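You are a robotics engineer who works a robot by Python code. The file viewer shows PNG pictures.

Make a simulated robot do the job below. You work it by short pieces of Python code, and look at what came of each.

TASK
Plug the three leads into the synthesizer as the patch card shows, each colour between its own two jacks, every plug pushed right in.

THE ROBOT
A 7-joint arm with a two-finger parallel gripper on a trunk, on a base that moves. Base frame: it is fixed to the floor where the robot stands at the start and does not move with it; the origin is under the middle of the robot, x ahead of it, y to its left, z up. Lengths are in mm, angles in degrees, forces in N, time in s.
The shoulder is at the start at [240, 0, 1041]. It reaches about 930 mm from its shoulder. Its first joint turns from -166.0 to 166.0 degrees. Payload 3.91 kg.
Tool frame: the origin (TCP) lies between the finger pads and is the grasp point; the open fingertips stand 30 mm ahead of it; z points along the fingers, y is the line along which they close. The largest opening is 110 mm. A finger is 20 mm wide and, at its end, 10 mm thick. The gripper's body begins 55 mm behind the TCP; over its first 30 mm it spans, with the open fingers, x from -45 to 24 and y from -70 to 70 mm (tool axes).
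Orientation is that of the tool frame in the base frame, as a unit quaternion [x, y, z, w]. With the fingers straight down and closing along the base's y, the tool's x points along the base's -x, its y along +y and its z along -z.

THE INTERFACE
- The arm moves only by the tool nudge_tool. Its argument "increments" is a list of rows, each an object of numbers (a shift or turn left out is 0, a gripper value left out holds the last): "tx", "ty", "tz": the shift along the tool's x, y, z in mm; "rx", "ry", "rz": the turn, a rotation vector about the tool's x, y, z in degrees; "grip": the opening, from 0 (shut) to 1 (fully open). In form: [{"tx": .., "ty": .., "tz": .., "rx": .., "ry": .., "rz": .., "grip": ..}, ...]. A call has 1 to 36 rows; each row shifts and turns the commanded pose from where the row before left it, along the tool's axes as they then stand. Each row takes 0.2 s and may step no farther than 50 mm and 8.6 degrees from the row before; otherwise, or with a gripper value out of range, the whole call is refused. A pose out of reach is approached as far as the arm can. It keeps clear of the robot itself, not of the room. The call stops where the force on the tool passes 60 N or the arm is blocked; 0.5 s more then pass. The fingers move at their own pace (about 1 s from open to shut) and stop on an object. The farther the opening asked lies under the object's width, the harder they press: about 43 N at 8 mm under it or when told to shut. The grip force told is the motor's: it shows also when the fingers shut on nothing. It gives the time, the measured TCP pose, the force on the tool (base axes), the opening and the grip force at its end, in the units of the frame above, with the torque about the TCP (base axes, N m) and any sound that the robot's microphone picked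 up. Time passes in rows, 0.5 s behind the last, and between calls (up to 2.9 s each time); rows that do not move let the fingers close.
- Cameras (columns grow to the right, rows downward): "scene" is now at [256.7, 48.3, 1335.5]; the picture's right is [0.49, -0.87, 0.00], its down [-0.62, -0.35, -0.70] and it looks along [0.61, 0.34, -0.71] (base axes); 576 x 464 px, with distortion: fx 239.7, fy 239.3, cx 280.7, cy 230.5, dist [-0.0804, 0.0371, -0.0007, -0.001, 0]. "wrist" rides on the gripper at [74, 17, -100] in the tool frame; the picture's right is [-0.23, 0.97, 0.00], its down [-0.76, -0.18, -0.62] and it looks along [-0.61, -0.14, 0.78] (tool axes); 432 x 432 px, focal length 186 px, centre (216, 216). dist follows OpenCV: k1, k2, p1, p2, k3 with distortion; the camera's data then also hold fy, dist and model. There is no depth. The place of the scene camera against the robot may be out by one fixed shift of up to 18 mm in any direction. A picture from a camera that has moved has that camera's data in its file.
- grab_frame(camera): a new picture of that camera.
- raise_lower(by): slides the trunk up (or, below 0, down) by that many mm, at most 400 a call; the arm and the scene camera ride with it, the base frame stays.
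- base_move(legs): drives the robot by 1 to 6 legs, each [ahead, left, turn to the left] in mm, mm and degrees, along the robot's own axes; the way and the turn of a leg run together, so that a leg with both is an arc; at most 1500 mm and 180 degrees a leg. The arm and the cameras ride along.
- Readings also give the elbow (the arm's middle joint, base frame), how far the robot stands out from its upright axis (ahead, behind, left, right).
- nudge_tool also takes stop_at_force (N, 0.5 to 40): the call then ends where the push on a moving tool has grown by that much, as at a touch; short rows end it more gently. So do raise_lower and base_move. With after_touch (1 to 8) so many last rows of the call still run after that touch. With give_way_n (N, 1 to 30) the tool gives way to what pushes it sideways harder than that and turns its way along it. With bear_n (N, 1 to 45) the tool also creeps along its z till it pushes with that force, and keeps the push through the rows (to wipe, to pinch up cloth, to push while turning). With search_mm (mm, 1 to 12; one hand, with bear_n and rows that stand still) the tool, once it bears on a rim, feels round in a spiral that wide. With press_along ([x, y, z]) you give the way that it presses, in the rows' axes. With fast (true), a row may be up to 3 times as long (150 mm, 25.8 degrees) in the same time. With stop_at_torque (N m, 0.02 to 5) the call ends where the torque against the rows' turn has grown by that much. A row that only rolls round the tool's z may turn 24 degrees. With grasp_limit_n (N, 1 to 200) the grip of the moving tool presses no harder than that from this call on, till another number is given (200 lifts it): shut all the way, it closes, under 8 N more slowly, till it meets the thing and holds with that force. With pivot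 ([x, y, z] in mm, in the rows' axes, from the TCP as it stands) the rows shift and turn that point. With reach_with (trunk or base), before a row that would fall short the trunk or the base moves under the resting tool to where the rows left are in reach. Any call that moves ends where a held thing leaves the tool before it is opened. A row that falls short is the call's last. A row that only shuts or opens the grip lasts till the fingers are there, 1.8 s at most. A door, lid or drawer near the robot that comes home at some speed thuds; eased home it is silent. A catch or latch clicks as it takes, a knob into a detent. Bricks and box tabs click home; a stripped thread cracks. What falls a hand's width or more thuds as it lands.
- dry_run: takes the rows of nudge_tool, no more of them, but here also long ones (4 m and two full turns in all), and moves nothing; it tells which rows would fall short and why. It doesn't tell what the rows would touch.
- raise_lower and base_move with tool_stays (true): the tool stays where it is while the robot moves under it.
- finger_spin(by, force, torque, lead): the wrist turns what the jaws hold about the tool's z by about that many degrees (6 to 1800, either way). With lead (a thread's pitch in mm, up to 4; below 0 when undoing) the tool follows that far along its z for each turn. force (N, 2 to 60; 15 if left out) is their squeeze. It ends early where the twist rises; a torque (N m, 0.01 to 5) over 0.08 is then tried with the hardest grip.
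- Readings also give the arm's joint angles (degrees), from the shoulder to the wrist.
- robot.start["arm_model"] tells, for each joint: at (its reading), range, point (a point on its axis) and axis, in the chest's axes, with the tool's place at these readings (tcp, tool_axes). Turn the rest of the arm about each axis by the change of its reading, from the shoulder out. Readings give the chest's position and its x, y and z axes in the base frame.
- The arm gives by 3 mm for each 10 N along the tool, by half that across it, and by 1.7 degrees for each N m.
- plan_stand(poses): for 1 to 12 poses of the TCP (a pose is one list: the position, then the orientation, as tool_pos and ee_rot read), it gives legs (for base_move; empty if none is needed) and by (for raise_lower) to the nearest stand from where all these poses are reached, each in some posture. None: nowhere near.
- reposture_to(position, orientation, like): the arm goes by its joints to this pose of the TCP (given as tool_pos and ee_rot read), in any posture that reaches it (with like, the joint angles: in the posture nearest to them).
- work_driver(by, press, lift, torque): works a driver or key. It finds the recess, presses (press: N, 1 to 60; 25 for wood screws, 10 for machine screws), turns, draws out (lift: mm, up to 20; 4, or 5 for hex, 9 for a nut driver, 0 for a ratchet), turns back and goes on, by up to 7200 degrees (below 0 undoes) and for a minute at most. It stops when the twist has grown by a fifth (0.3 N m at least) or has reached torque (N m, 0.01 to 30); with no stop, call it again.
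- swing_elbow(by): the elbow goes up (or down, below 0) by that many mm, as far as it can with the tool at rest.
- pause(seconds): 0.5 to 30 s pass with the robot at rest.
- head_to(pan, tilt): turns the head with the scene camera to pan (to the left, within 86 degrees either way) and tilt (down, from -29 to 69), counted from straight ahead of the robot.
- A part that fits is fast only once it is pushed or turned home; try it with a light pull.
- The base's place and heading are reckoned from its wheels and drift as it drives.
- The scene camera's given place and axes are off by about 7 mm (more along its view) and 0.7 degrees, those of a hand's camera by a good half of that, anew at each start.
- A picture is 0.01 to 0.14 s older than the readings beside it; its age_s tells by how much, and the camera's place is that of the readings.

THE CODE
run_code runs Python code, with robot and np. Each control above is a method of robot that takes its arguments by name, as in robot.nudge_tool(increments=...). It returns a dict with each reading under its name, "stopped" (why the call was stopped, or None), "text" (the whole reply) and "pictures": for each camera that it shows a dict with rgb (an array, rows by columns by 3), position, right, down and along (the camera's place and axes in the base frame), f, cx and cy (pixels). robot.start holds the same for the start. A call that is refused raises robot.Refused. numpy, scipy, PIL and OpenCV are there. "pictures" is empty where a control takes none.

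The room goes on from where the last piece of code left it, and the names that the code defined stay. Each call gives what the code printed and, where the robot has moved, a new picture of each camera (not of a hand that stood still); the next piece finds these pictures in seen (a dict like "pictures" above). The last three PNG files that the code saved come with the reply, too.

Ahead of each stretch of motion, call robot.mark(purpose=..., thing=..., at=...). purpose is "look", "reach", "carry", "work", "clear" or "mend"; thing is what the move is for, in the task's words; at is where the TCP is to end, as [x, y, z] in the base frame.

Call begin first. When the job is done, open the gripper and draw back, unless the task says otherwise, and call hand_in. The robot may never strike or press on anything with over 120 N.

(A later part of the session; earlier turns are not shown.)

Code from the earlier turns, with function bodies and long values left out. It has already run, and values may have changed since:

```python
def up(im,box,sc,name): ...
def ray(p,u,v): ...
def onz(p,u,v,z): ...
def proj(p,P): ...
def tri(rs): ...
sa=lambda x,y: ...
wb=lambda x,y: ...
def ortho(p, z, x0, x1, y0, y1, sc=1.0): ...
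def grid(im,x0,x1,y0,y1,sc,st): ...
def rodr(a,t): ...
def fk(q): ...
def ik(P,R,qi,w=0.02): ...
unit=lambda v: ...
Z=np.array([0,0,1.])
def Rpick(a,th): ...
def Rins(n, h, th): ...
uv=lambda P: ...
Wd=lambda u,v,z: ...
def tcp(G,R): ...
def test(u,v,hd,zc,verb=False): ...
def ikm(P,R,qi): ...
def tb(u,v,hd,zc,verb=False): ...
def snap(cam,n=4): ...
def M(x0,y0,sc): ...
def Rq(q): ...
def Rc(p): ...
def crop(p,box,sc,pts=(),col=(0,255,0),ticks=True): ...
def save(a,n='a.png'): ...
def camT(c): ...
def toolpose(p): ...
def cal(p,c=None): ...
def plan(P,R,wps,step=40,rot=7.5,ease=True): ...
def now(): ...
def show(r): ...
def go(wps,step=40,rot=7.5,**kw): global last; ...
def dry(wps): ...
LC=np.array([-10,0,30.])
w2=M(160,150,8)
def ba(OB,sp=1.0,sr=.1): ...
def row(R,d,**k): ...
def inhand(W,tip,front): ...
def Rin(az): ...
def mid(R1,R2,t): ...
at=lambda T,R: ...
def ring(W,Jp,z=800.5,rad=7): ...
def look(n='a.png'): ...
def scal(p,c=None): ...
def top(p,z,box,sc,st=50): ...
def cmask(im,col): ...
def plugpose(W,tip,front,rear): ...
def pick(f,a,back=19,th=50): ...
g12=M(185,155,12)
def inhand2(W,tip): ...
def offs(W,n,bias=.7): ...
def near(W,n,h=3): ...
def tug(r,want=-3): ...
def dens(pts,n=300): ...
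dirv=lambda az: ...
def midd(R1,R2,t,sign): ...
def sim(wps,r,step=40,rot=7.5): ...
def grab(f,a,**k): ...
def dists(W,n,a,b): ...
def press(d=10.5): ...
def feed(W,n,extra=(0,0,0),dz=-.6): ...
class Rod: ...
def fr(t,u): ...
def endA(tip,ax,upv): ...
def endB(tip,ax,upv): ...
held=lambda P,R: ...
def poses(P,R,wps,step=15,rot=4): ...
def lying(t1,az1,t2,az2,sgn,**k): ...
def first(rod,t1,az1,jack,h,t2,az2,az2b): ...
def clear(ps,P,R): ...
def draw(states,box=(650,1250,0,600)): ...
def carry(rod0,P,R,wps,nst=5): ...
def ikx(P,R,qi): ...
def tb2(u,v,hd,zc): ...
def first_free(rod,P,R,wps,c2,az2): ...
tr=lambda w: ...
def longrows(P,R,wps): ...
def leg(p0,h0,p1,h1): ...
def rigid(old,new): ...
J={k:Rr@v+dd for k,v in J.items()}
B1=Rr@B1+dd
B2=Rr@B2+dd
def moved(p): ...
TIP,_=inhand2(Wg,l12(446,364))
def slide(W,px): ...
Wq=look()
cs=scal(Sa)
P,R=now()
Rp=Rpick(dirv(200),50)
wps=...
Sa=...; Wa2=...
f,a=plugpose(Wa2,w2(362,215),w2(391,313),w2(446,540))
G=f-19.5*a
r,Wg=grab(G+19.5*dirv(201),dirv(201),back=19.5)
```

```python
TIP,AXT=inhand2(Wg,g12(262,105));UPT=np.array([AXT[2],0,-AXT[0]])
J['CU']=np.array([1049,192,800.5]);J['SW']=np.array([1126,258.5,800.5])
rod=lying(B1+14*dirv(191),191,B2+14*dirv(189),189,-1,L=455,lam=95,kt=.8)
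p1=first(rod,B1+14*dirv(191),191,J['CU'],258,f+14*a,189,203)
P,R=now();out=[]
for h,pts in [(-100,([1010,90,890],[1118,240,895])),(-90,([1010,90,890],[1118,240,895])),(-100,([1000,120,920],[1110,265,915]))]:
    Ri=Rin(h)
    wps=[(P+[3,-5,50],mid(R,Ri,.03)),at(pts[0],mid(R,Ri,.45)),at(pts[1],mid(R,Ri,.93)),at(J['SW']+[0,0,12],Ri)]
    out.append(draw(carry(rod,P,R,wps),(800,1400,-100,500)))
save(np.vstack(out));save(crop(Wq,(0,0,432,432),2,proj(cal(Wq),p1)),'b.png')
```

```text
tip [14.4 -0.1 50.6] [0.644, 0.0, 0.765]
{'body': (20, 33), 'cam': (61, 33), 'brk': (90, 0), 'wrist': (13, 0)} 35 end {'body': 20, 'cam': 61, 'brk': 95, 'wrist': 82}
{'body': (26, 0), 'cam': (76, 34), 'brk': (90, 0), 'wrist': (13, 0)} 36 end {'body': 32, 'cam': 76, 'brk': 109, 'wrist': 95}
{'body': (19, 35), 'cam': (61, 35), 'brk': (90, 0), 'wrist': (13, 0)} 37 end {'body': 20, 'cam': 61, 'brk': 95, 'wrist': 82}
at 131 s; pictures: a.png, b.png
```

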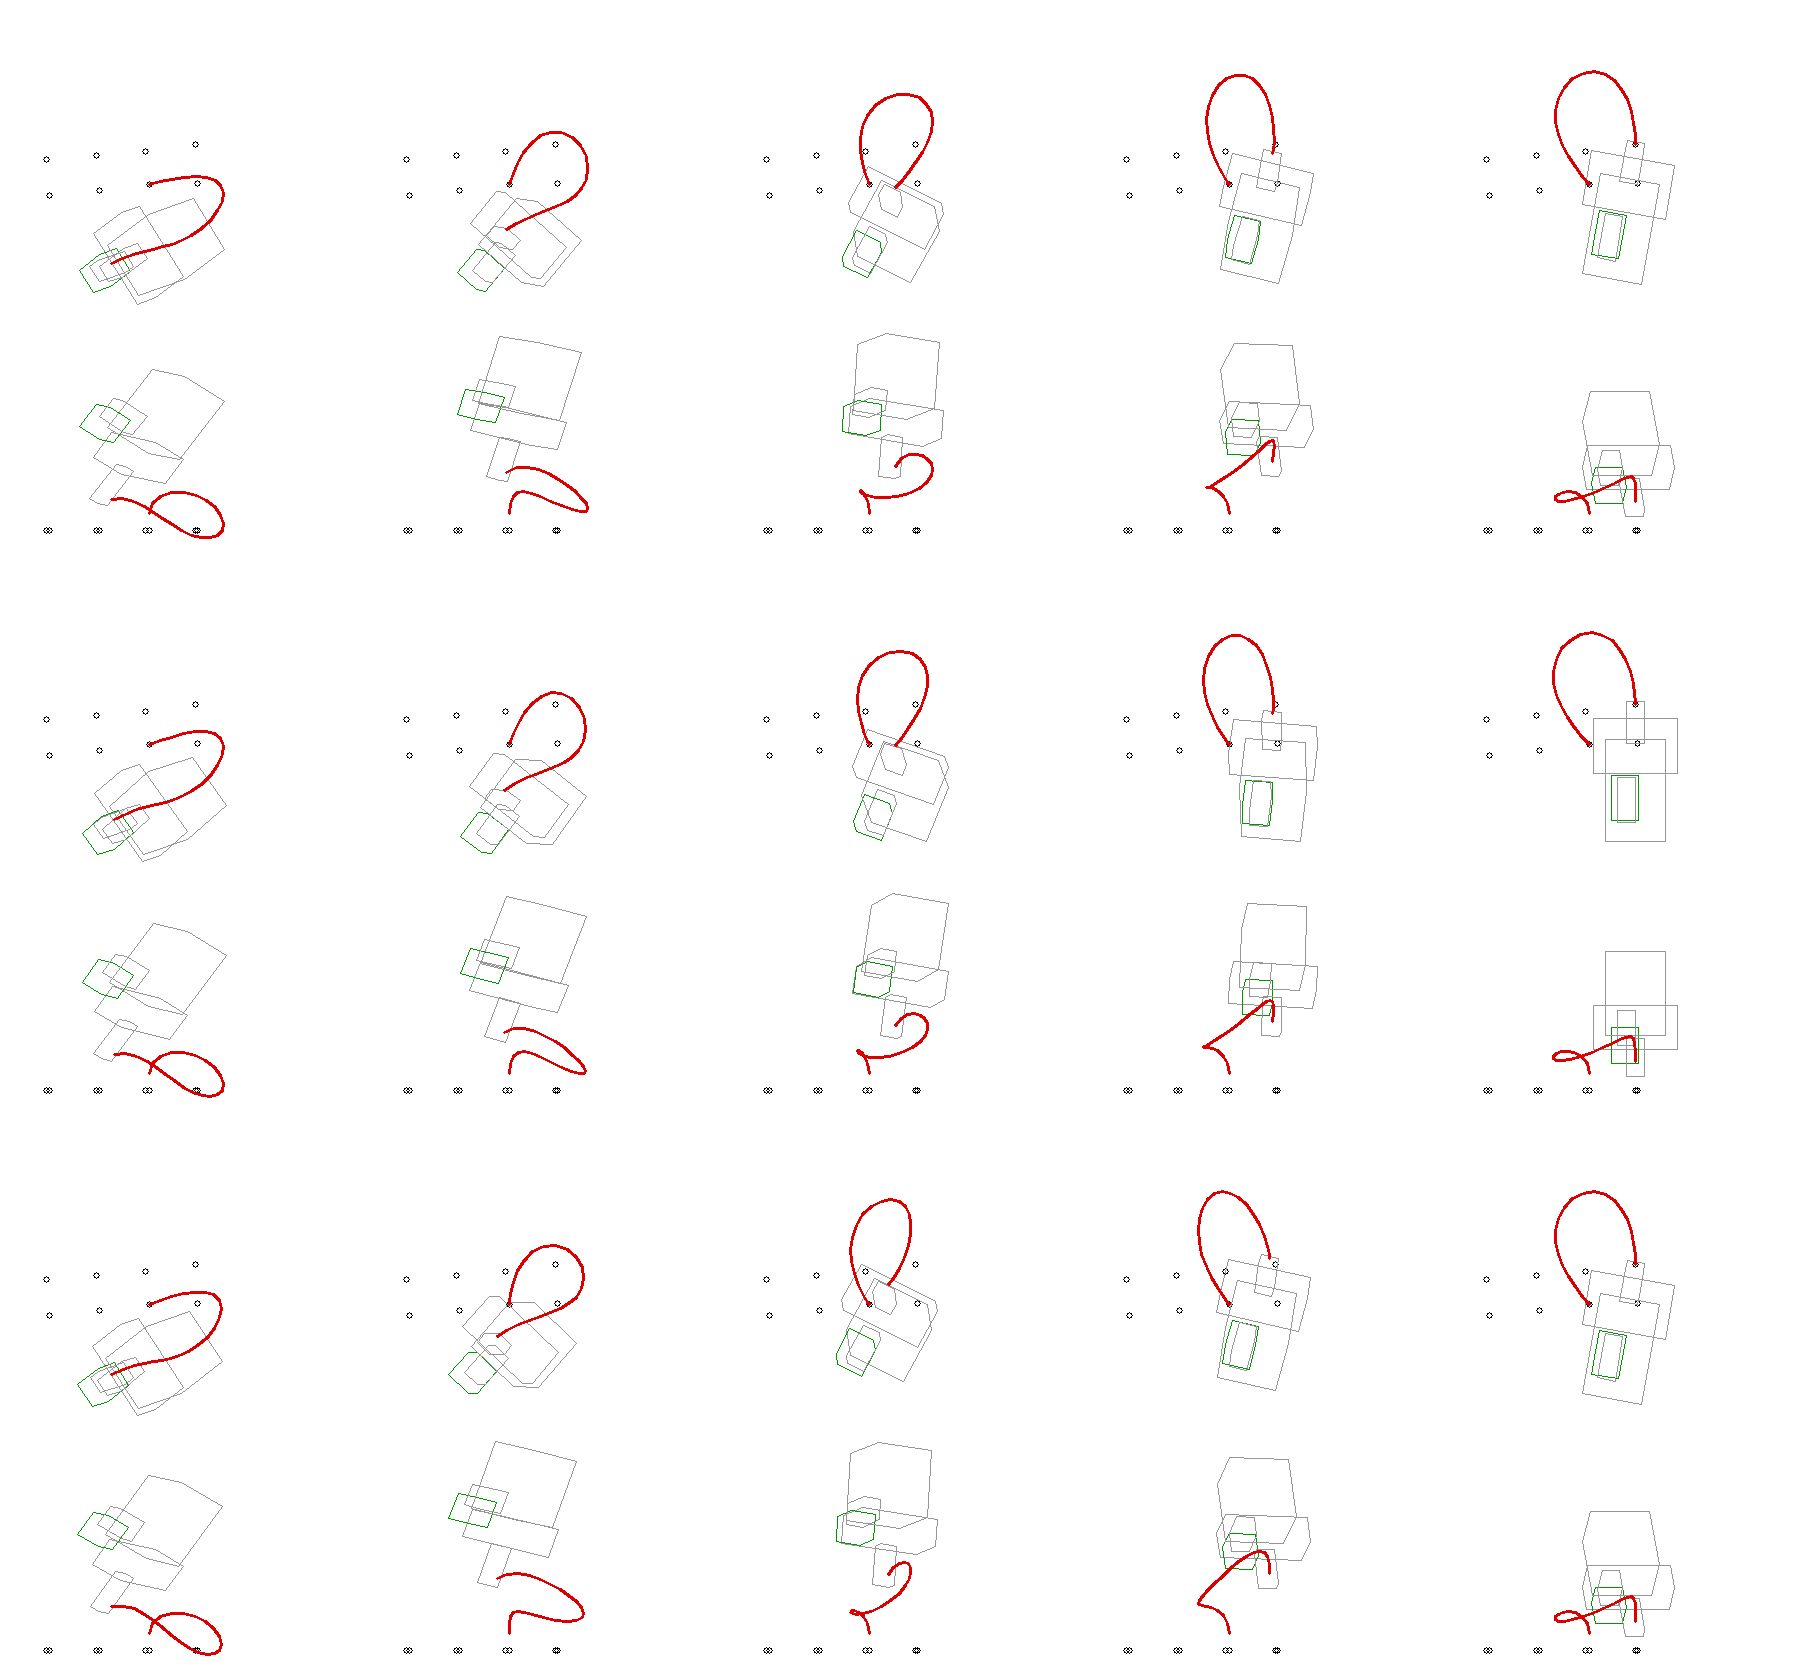

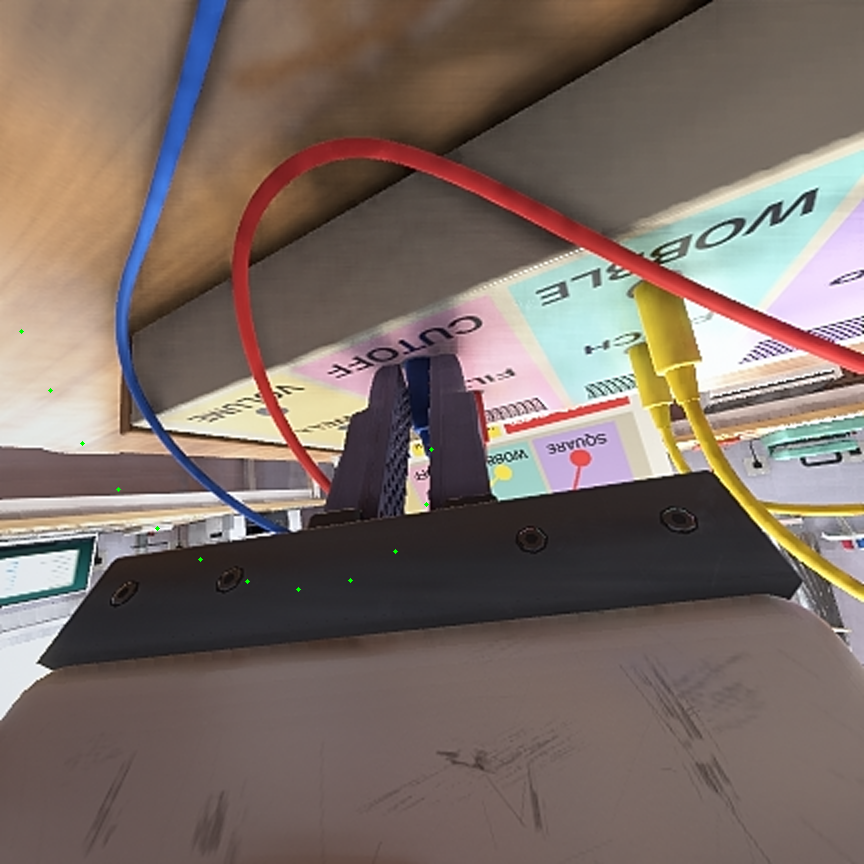

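```python
Ri=Rin(-92)
wps=[(P+[3,-5,50],mid(R,Ri,.03)),at([1010,90,885],mid(R,Ri,.45)),at([1118,242,895],mid(R,Ri,.93)),at(J['SW']+[0,0,12],Ri)]
if sim(wps,r,35,7):
    robot.mark(purpose='carry',thing='second blue plug to the SWELL jack',at=wps[-1][0].tolist())
    r=go(wps,step=35,rot=7)
    Wh=look();dists(Wh,'SW','VO','FI');offs(Wh,'SW')
    Sa=snap('scene',2);save(crop(Sa,(210,160,350,300),7),'b.png')
```

```text
0 [955.5  39.3 814.4] [ -4.4  91.  118.6 107.   67.4 100.5 141.2] 0 elbow [ 789.9  174.8 1122.1]
4 [991.7  62.7 900. ] [ -9.9 102.9 107.1 115.2  67.8  93.8 124.1] 0 elbow [ 758.6  170.6 1202.8]
8 [1045.4  114.2  934.1] [-10.5 109.3 103.  114.7  77.9  85.3 107.4] 0 elbow [ 756.3  159.9 1244.3]
12 [1099.1  191.3  943. ] [ -7.6 111.4 106.  109.9  95.6  78.1  88.5] 0 elbow [ 773.5  155.3 1254.9]
16 [1123.9  233.7  905.8] [ -2.9 107.5 113.8 108.1 117.   76.6  64.8] 0 elbow [ 800.   160.8 1227.1]
17 [1125.2  236.9  860.4] [ -0.8 102.8 118.2 106.4 124.2  76.3  58.9] 0 elbow [ 812.1  165.7 1196.1]
18 every row is in reach
{'stopped': None, 'time': 135.5, 'tool_pos': [1126.5, 238.2, 857.5], 'wrist_force': [0.1, 0.7, -0.6], 'wrist_torque': [-0.01, -0.02, -0.02], 'grip_width': 10.6, 'gripper_force': 43.1, 'joint angles': [-1.3, 101.1, 117.0, 105.7, 125.1, 77.1, 60.1], 'elbow': [812.4, 164.5, 1184.2], "joints allow a turn about the tool's z of": [120.0, -270.0], 'robot x, y, heading': [719.6, -425.4, 83.4], 'chest position': [732.4, -283.4, 1132.6]}
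err [ 2.1  0.3 -0.7] [-0.2 -0.2 -0. ]
tip [1128.   258.5  811.8] axis [  0.2  -0.2 -57.3]
[(array([1126.8,  259.7,  800.5]), 0.88), (array([1131.5,  199. ,  800.5]), 0.74), (array([1044.1,  252. ,  800.5]), 0.75)] [np.float64(60.93), np.float64(83.01)]
ring [1126.8  259.7  800.5] 0.88 offset [ -1.2   1.3 -11.3] depth 1.2 side 1.3
at 136 s; pictures: scene, wrist, a.png, b.png
```

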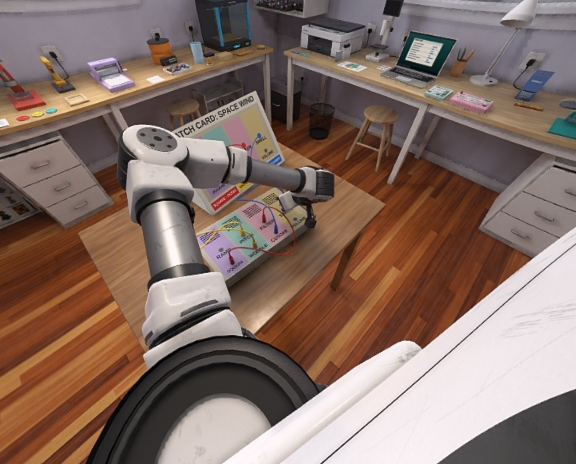

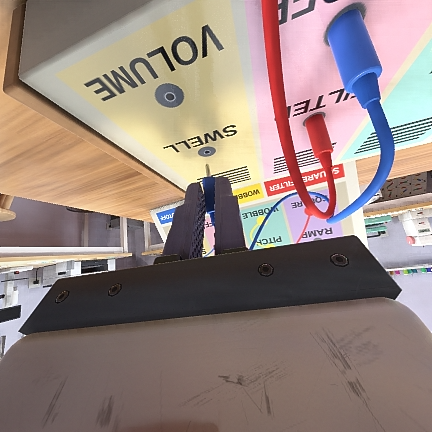

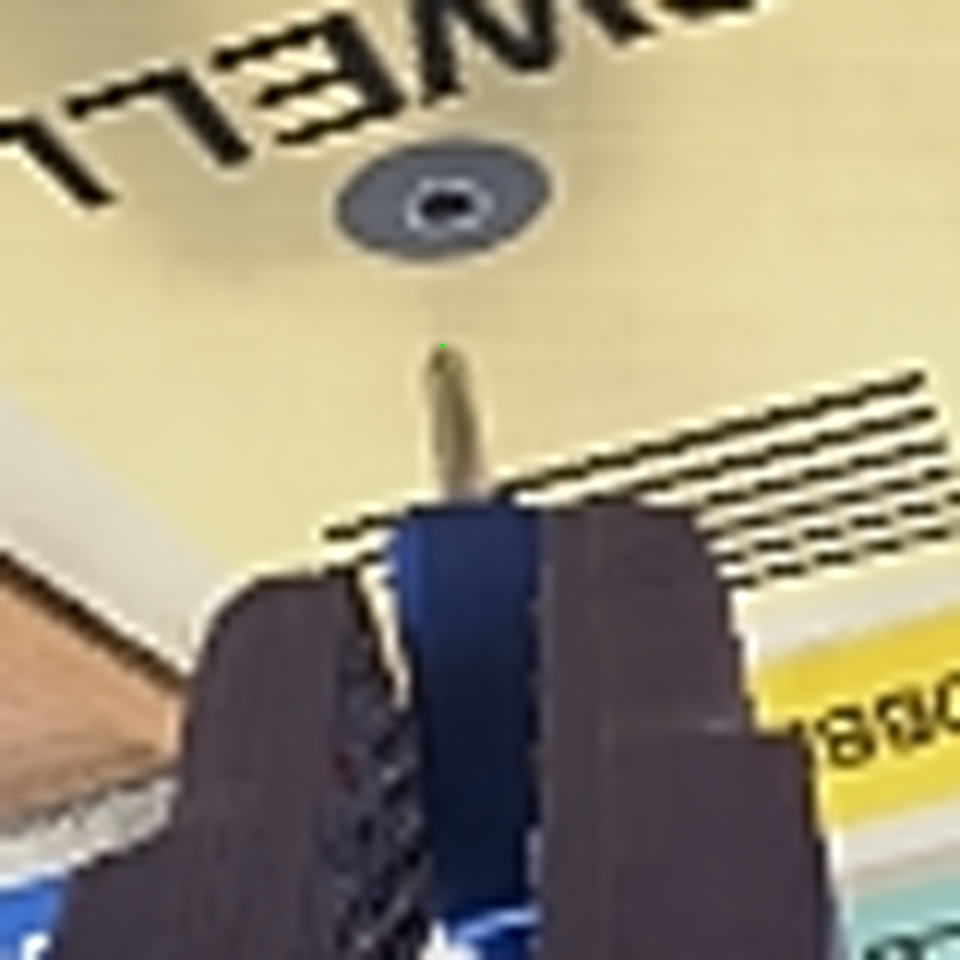

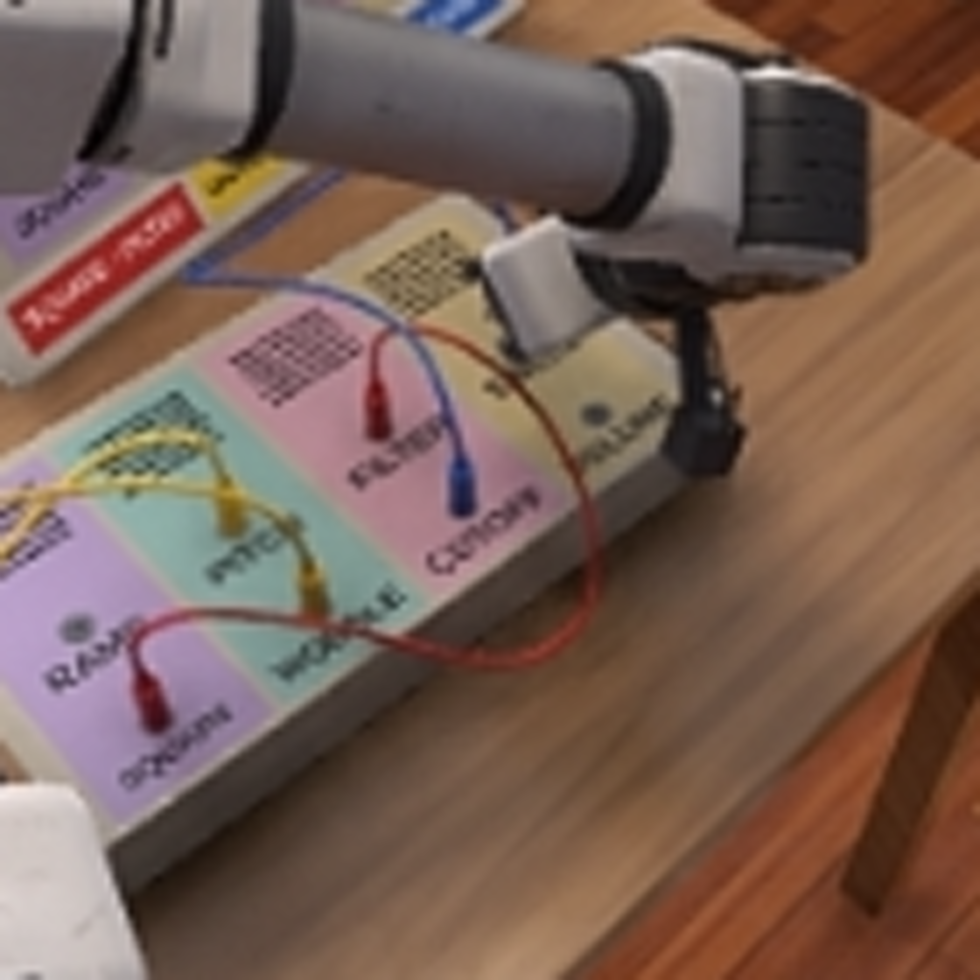

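```python
P,R=now()
robot.mark(purpose='work',thing='push the blue plug into the SWELL jack',at=(P+[-1.2,0,-26]).tolist())
r=robot.nudge_tool(increments=[row(R,[-.7,0,-4]),row(R,[-.3,0,-3.3])]);show(r)
Wn=look();offs(Wn,'SW');dists(Wn,'SW','VO','FI')
```

```text
{'stopped': None, 'time': 136.9, 'tool_pos': [1125.1, 237.0, 851.9], 'wrist_force': [0.6, 0.4, -0.2], 'wrist_torque': [-0.01, -0.02, 0.02], 'grip_width': 10.6, 'gripper_force': 43.3, 'joint angles': [-1.3, 100.7, 117.5, 105.7, 125.7, 76.9, 59.6], 'elbow': [807.3, 165.9, 1185.6], "joints allow a turn about the tool's z of": [120.0, -270.0], 'robot x, y, heading': [719.6, -425.4, 83.4], 'chest position': [732.4, -283.3, 1132.5]}
tip [1126.7  257.9  804.4] axis [  0.1  -0.4 -57.3]
ring [1126.8  256.1  800.5] 0.92 offset [ 0.1 -1.7 -3.9] depth -1.7 side -0.1
[(array([1126.8,  256.1,  800.5]), 0.92), (array([1131.7,  197.8,  800.5]), 0.9), (array([1046.1,  249.2,  800.5]), 0.76)] [np.float64(58.55), np.float64(80.95)]
at 137 s; pictures: scene, wrist, a.png
```

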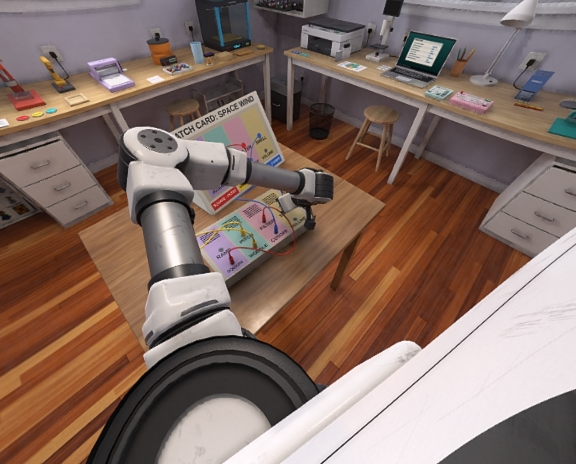

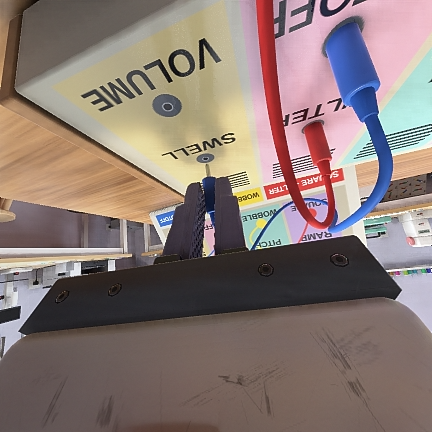

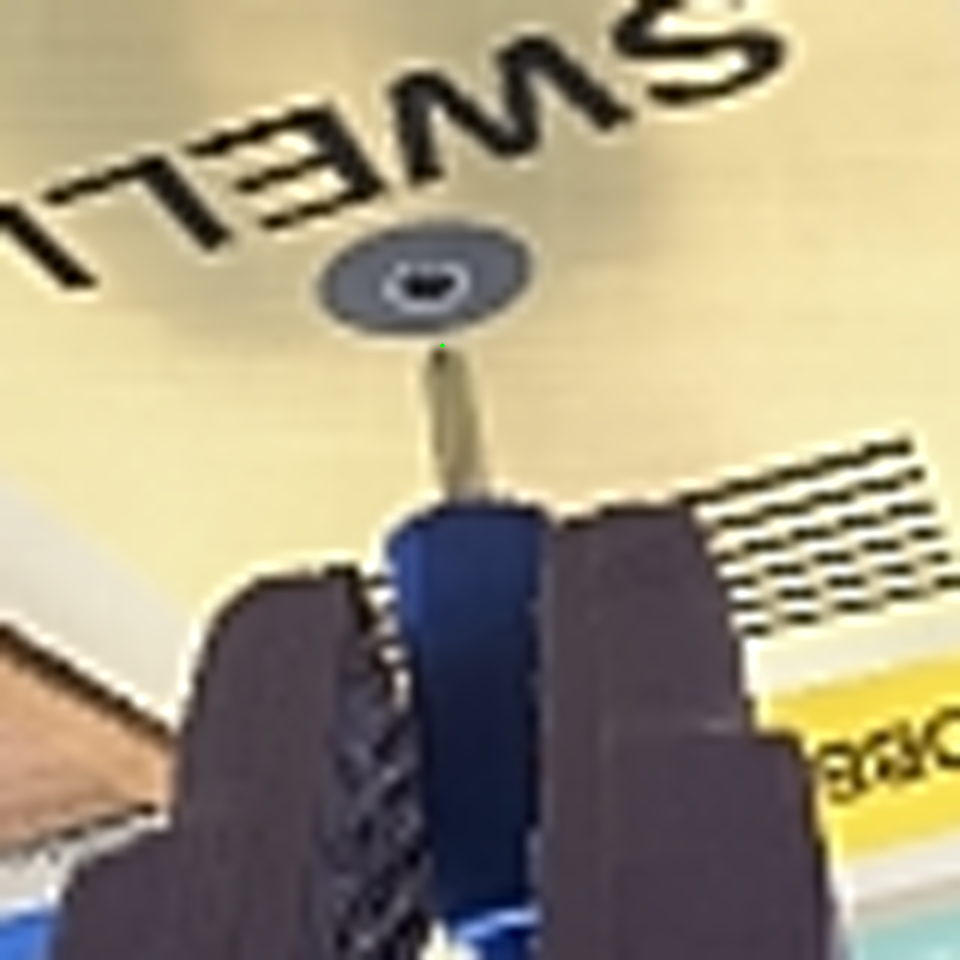

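```python
T=feed(Wn,'SW',extra=(.3,2.5,-1.3),dz=-1)
if T[2]<794: r=press(T[2]-786+7)
Wq=look()
```

```text
ring [1126.8  256.1  800.5] 0.92 offset [ 0.1 -1.7 -3.9] depth -1.7 side -0.1
{'stopped': "stopped in row 14: the force on the tool changed by as much as was asked; the commanded pose now lies on the row's line, as far along as the tool got", 'time': 140.1, 'tool_pos': [1125.4, 238.4, 838.8], 'wrist_force': [1.1, -1.8, 0.8], 'wrist_torque': [-0.03, -0.02, -0.01], 'grip_width': 10.6, 'gripper_force': 43.1, 'joint angles': [-0.8, 99.4, 118.8, 105.0, 127.3, 76.4, 58.7], 'elbow': [811.6, 169.0, 1171.9], "joints allow a turn about the tool's z of": [120.0, -260.0], 'robot x, y, heading': [719.6, -425.4, 83.4], 'chest position': [732.4, -283.3, 1132.5], 'stopped in row 14': "the force on the tool changed by as much as was asked; the commanded pose now lies on the row's line, as far along as the tool got"}
tip [1126.6  258.5  790.7]
{'stopped': None, 'time': 141.8, 'tool_pos': [1126.4, 237.3, 833.3], 'wrist_force': [-6.1, -4.6, 14.2], 'mean force': [-4.53, -4.24, 14.71], 'wrist_torque': [0.17, 0.17, 0.1], 'grip_width': 10.6, 'gripper_force': 42.7, 'joint angles': [-0.1, 98.7, 119.4, 104.3, 128.0, 76.7, 58.2], 'elbow': [817.3, 165.7, 1169.2], "joints allow a turn about the tool's z of": [130.0, -260.0], 'robot x, y, heading': [719.5, -425.4, 83.4], 'chest position': [732.8, -284.3, 1132.9], 'heard': 'snap'}
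tip [1126.4  257.9  787.4] axis [ -0.    0.5 -57.3]
at 142 s; pictures: scene, wrist, a.png
```

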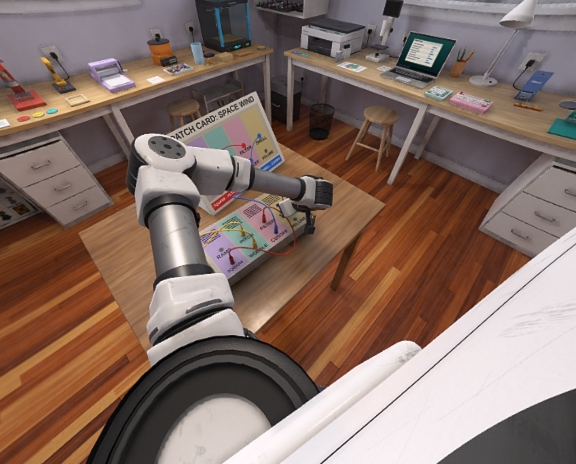

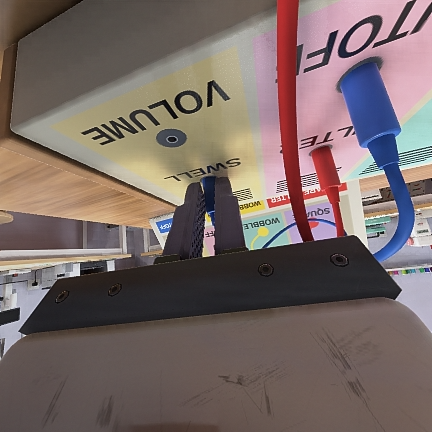

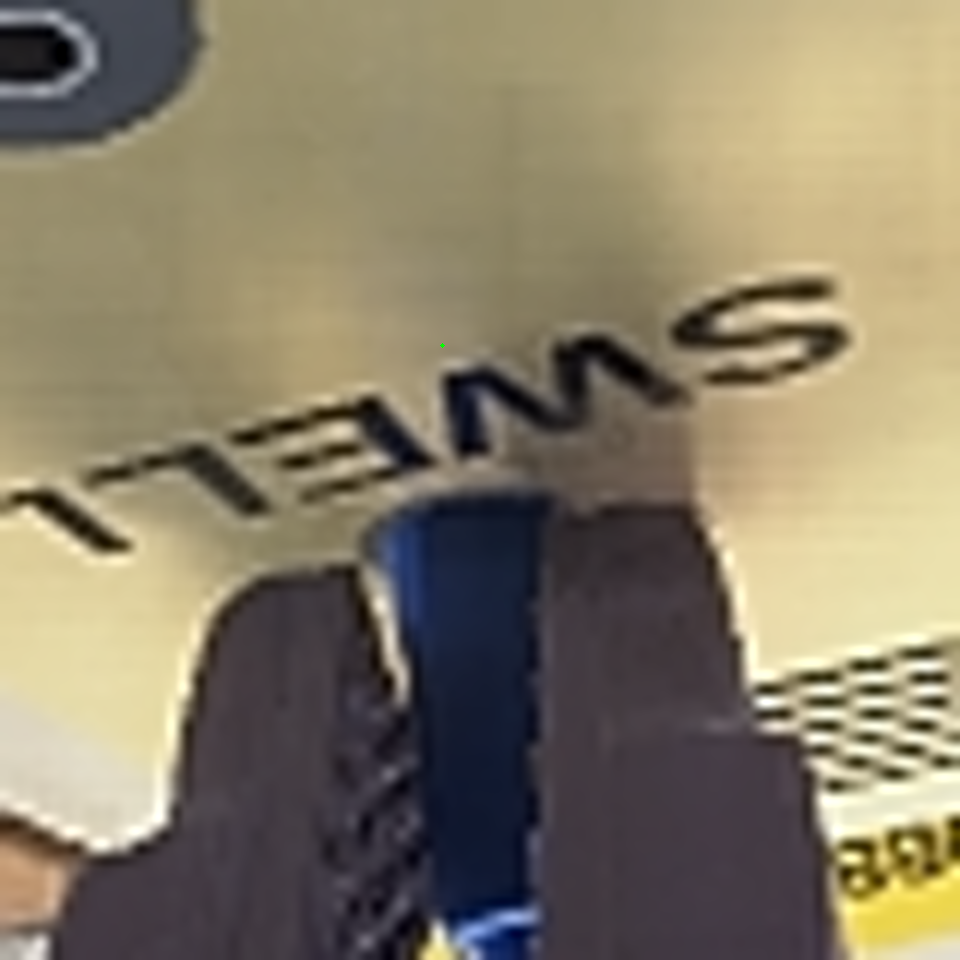

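```python
r=tug(r,-3);P,R=now();T=P+R@TIP;print(T)
Rf=Rins(Z,dirv(-88),62)
wps=[(P-R[:,2]*90,R,28),(np.array([1040,125,990.]),Rf,110)]
if T[2]<788.2 and r['mean force'][2]<-.8 and sim(wps,r):
    robot.mark(purpose='clear',thing='second blue plug in the SWELL jack',at=wps[-1][0].tolist())
    r=robot.nudge_tool(increments=[row(R,[0,0,r['mean force'][2]*.6]),dict(grip=28/110)]);show(r)
    r=go(wps,step=30)
Wf=snap('wrist',8);Sf=snap('scene',3)
save(crop(Wf,(40,20,400,220),4)[::-1,::-1].copy());save(crop(Sf,(170,150,340,300),6),'b.png')
```

```text
{'stopped': None, 'time': 142.9, 'tool_pos': [1125.3, 238.0, 832.9], 'wrist_force': [2.1, -1.6, -5.3], 'mean force': [2.23, -1.01, -5.29], 'wrist_torque': [-0.18, -0.08, -0.07], 'grip_width': 10.6, 'gripper_force': 43.2, 'joint angles': [-0.8, 99.0, 119.1, 104.9, 127.5, 75.8, 58.7], 'elbow': [808.8, 169.1, 1171.9], "joints allow a turn about the tool's z of": [120.0, -260.0], 'robot x, y, heading': [719.6, -425.4, 83.4], 'chest position': [733.8, -283.3, 1133.3]}
[1127.1  258.1  786.7]
0 [1125.3  211.2  864.3] [ -1.  102.  116.3 109.9 124.7  79.4  56.9] 0 elbow [ 811.7  166.6 1192.5]
4 [1074.4  137.1  967.6] [-10.8 110.9  99.7 125.2 105.1  86.6  56.4] 0 elbow [ 755.6  156.  1256.4]
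5 [1040.  125.  990.] [-17.5 112.4  94.  130.   99.3  87.2  57.6] 0 elbow [ 716.9  150.4 1268.2]
6 every row is in reach
{'stopped': None, 'time': 143.8, 'tool_pos': [1124.8, 238.6, 832.7], 'wrist_force': [-0.4, 0.9, 1.3], 'wrist_torque': [0.0, 0.05, -0.03], 'grip_width': 28.3, 'gripper_force': 0.0, 'joint angles': [-0.7, 99.0, 119.3, 104.9, 127.7, 76.1, 58.6], 'elbow': [808.8, 169.1, 1171.9], "joints allow a turn about the tool's z of": [120.0, -260.0], 'robot x, y, heading': [719.5, -425.4, 83.4], 'chest position': [733.3, -283.5, 1133.5]}
{'stopped': None, 'time': 146.1, 'tool_pos': [1041.5, 127.2, 988.8], 'wrist_force': [0.0, 0.4, -0.8], 'wrist_torque': [-0.02, 0.06, -0.02], 'grip_width': 109.8, 'gripper_force': 0.1, 'joint angles': [-17.4, 108.9, 92.6, 129.5, 101.2, 90.6, 58.3], 'elbow': [717.7, 155.8, 1246.0], "joints allow a turn about the tool's z of": [110.0, -230.0], 'robot x, y, heading': [719.6, -425.4, 83.4], 'chest position': [733.7, -283.5, 1134.5]}
err [1.6 1.3 0.5] [0.3 0.  0.1]
at 146 s; pictures: scene, wrist, a.png, b.png
```

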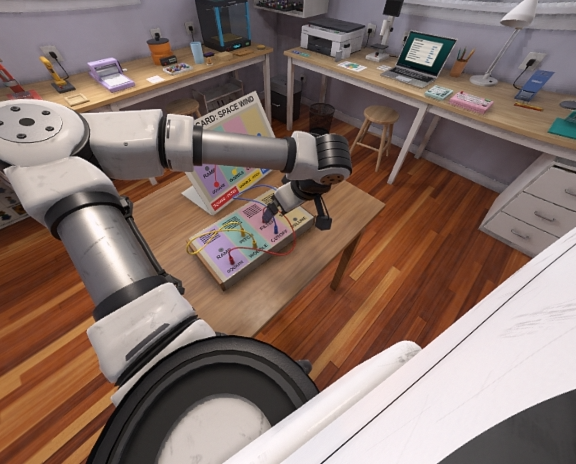

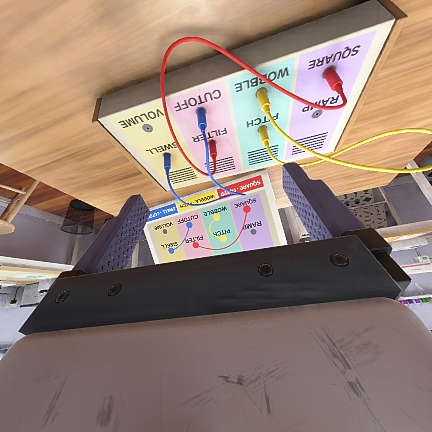

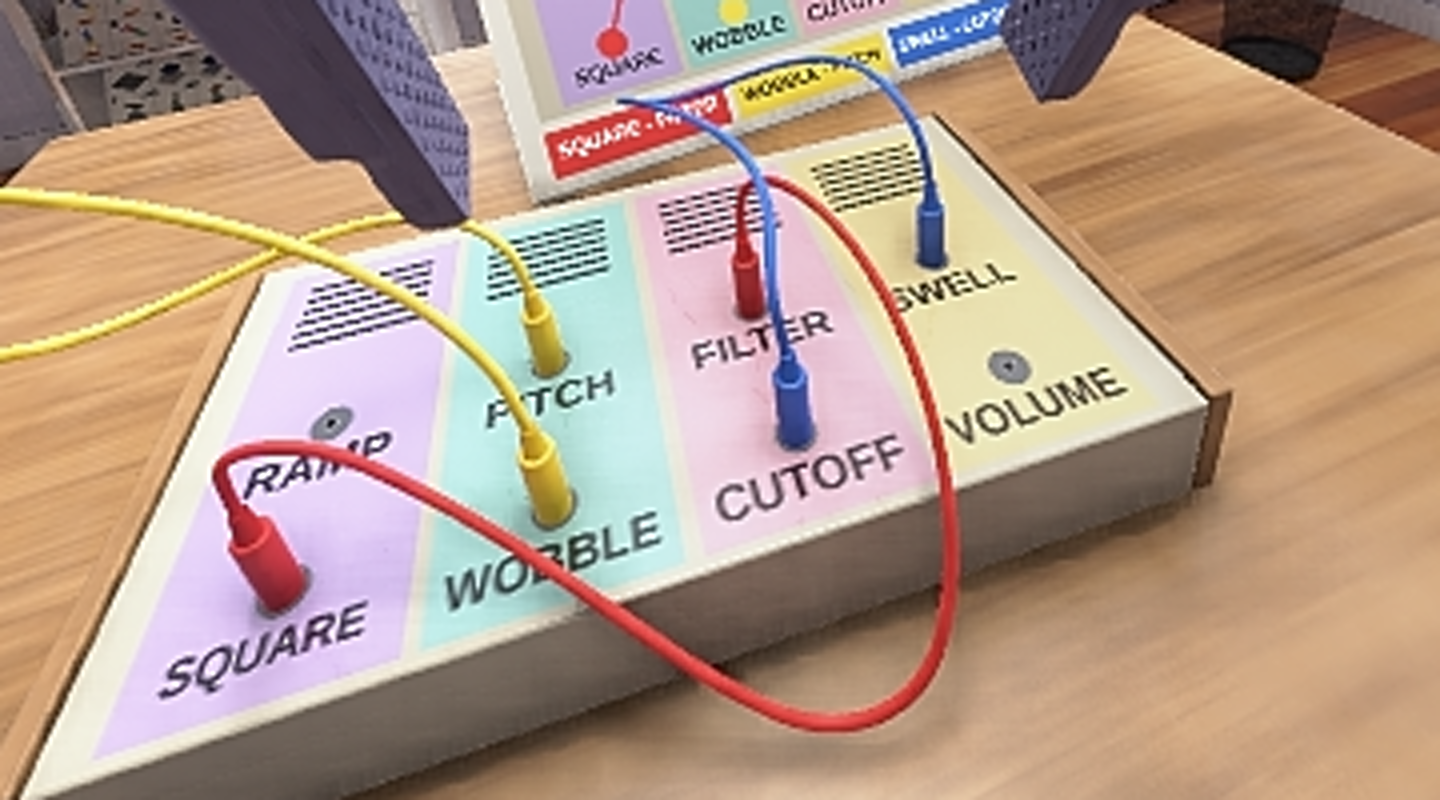

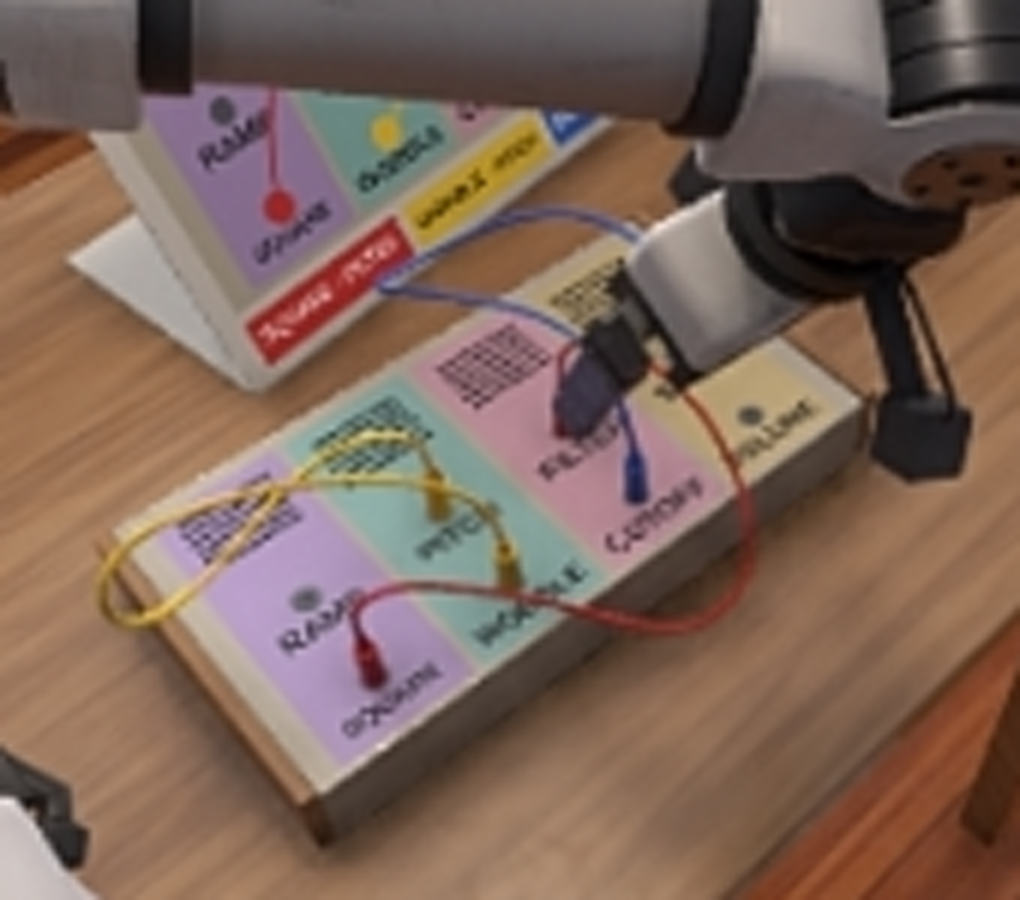

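Request:
hand_in()

```text
Handed in.
```

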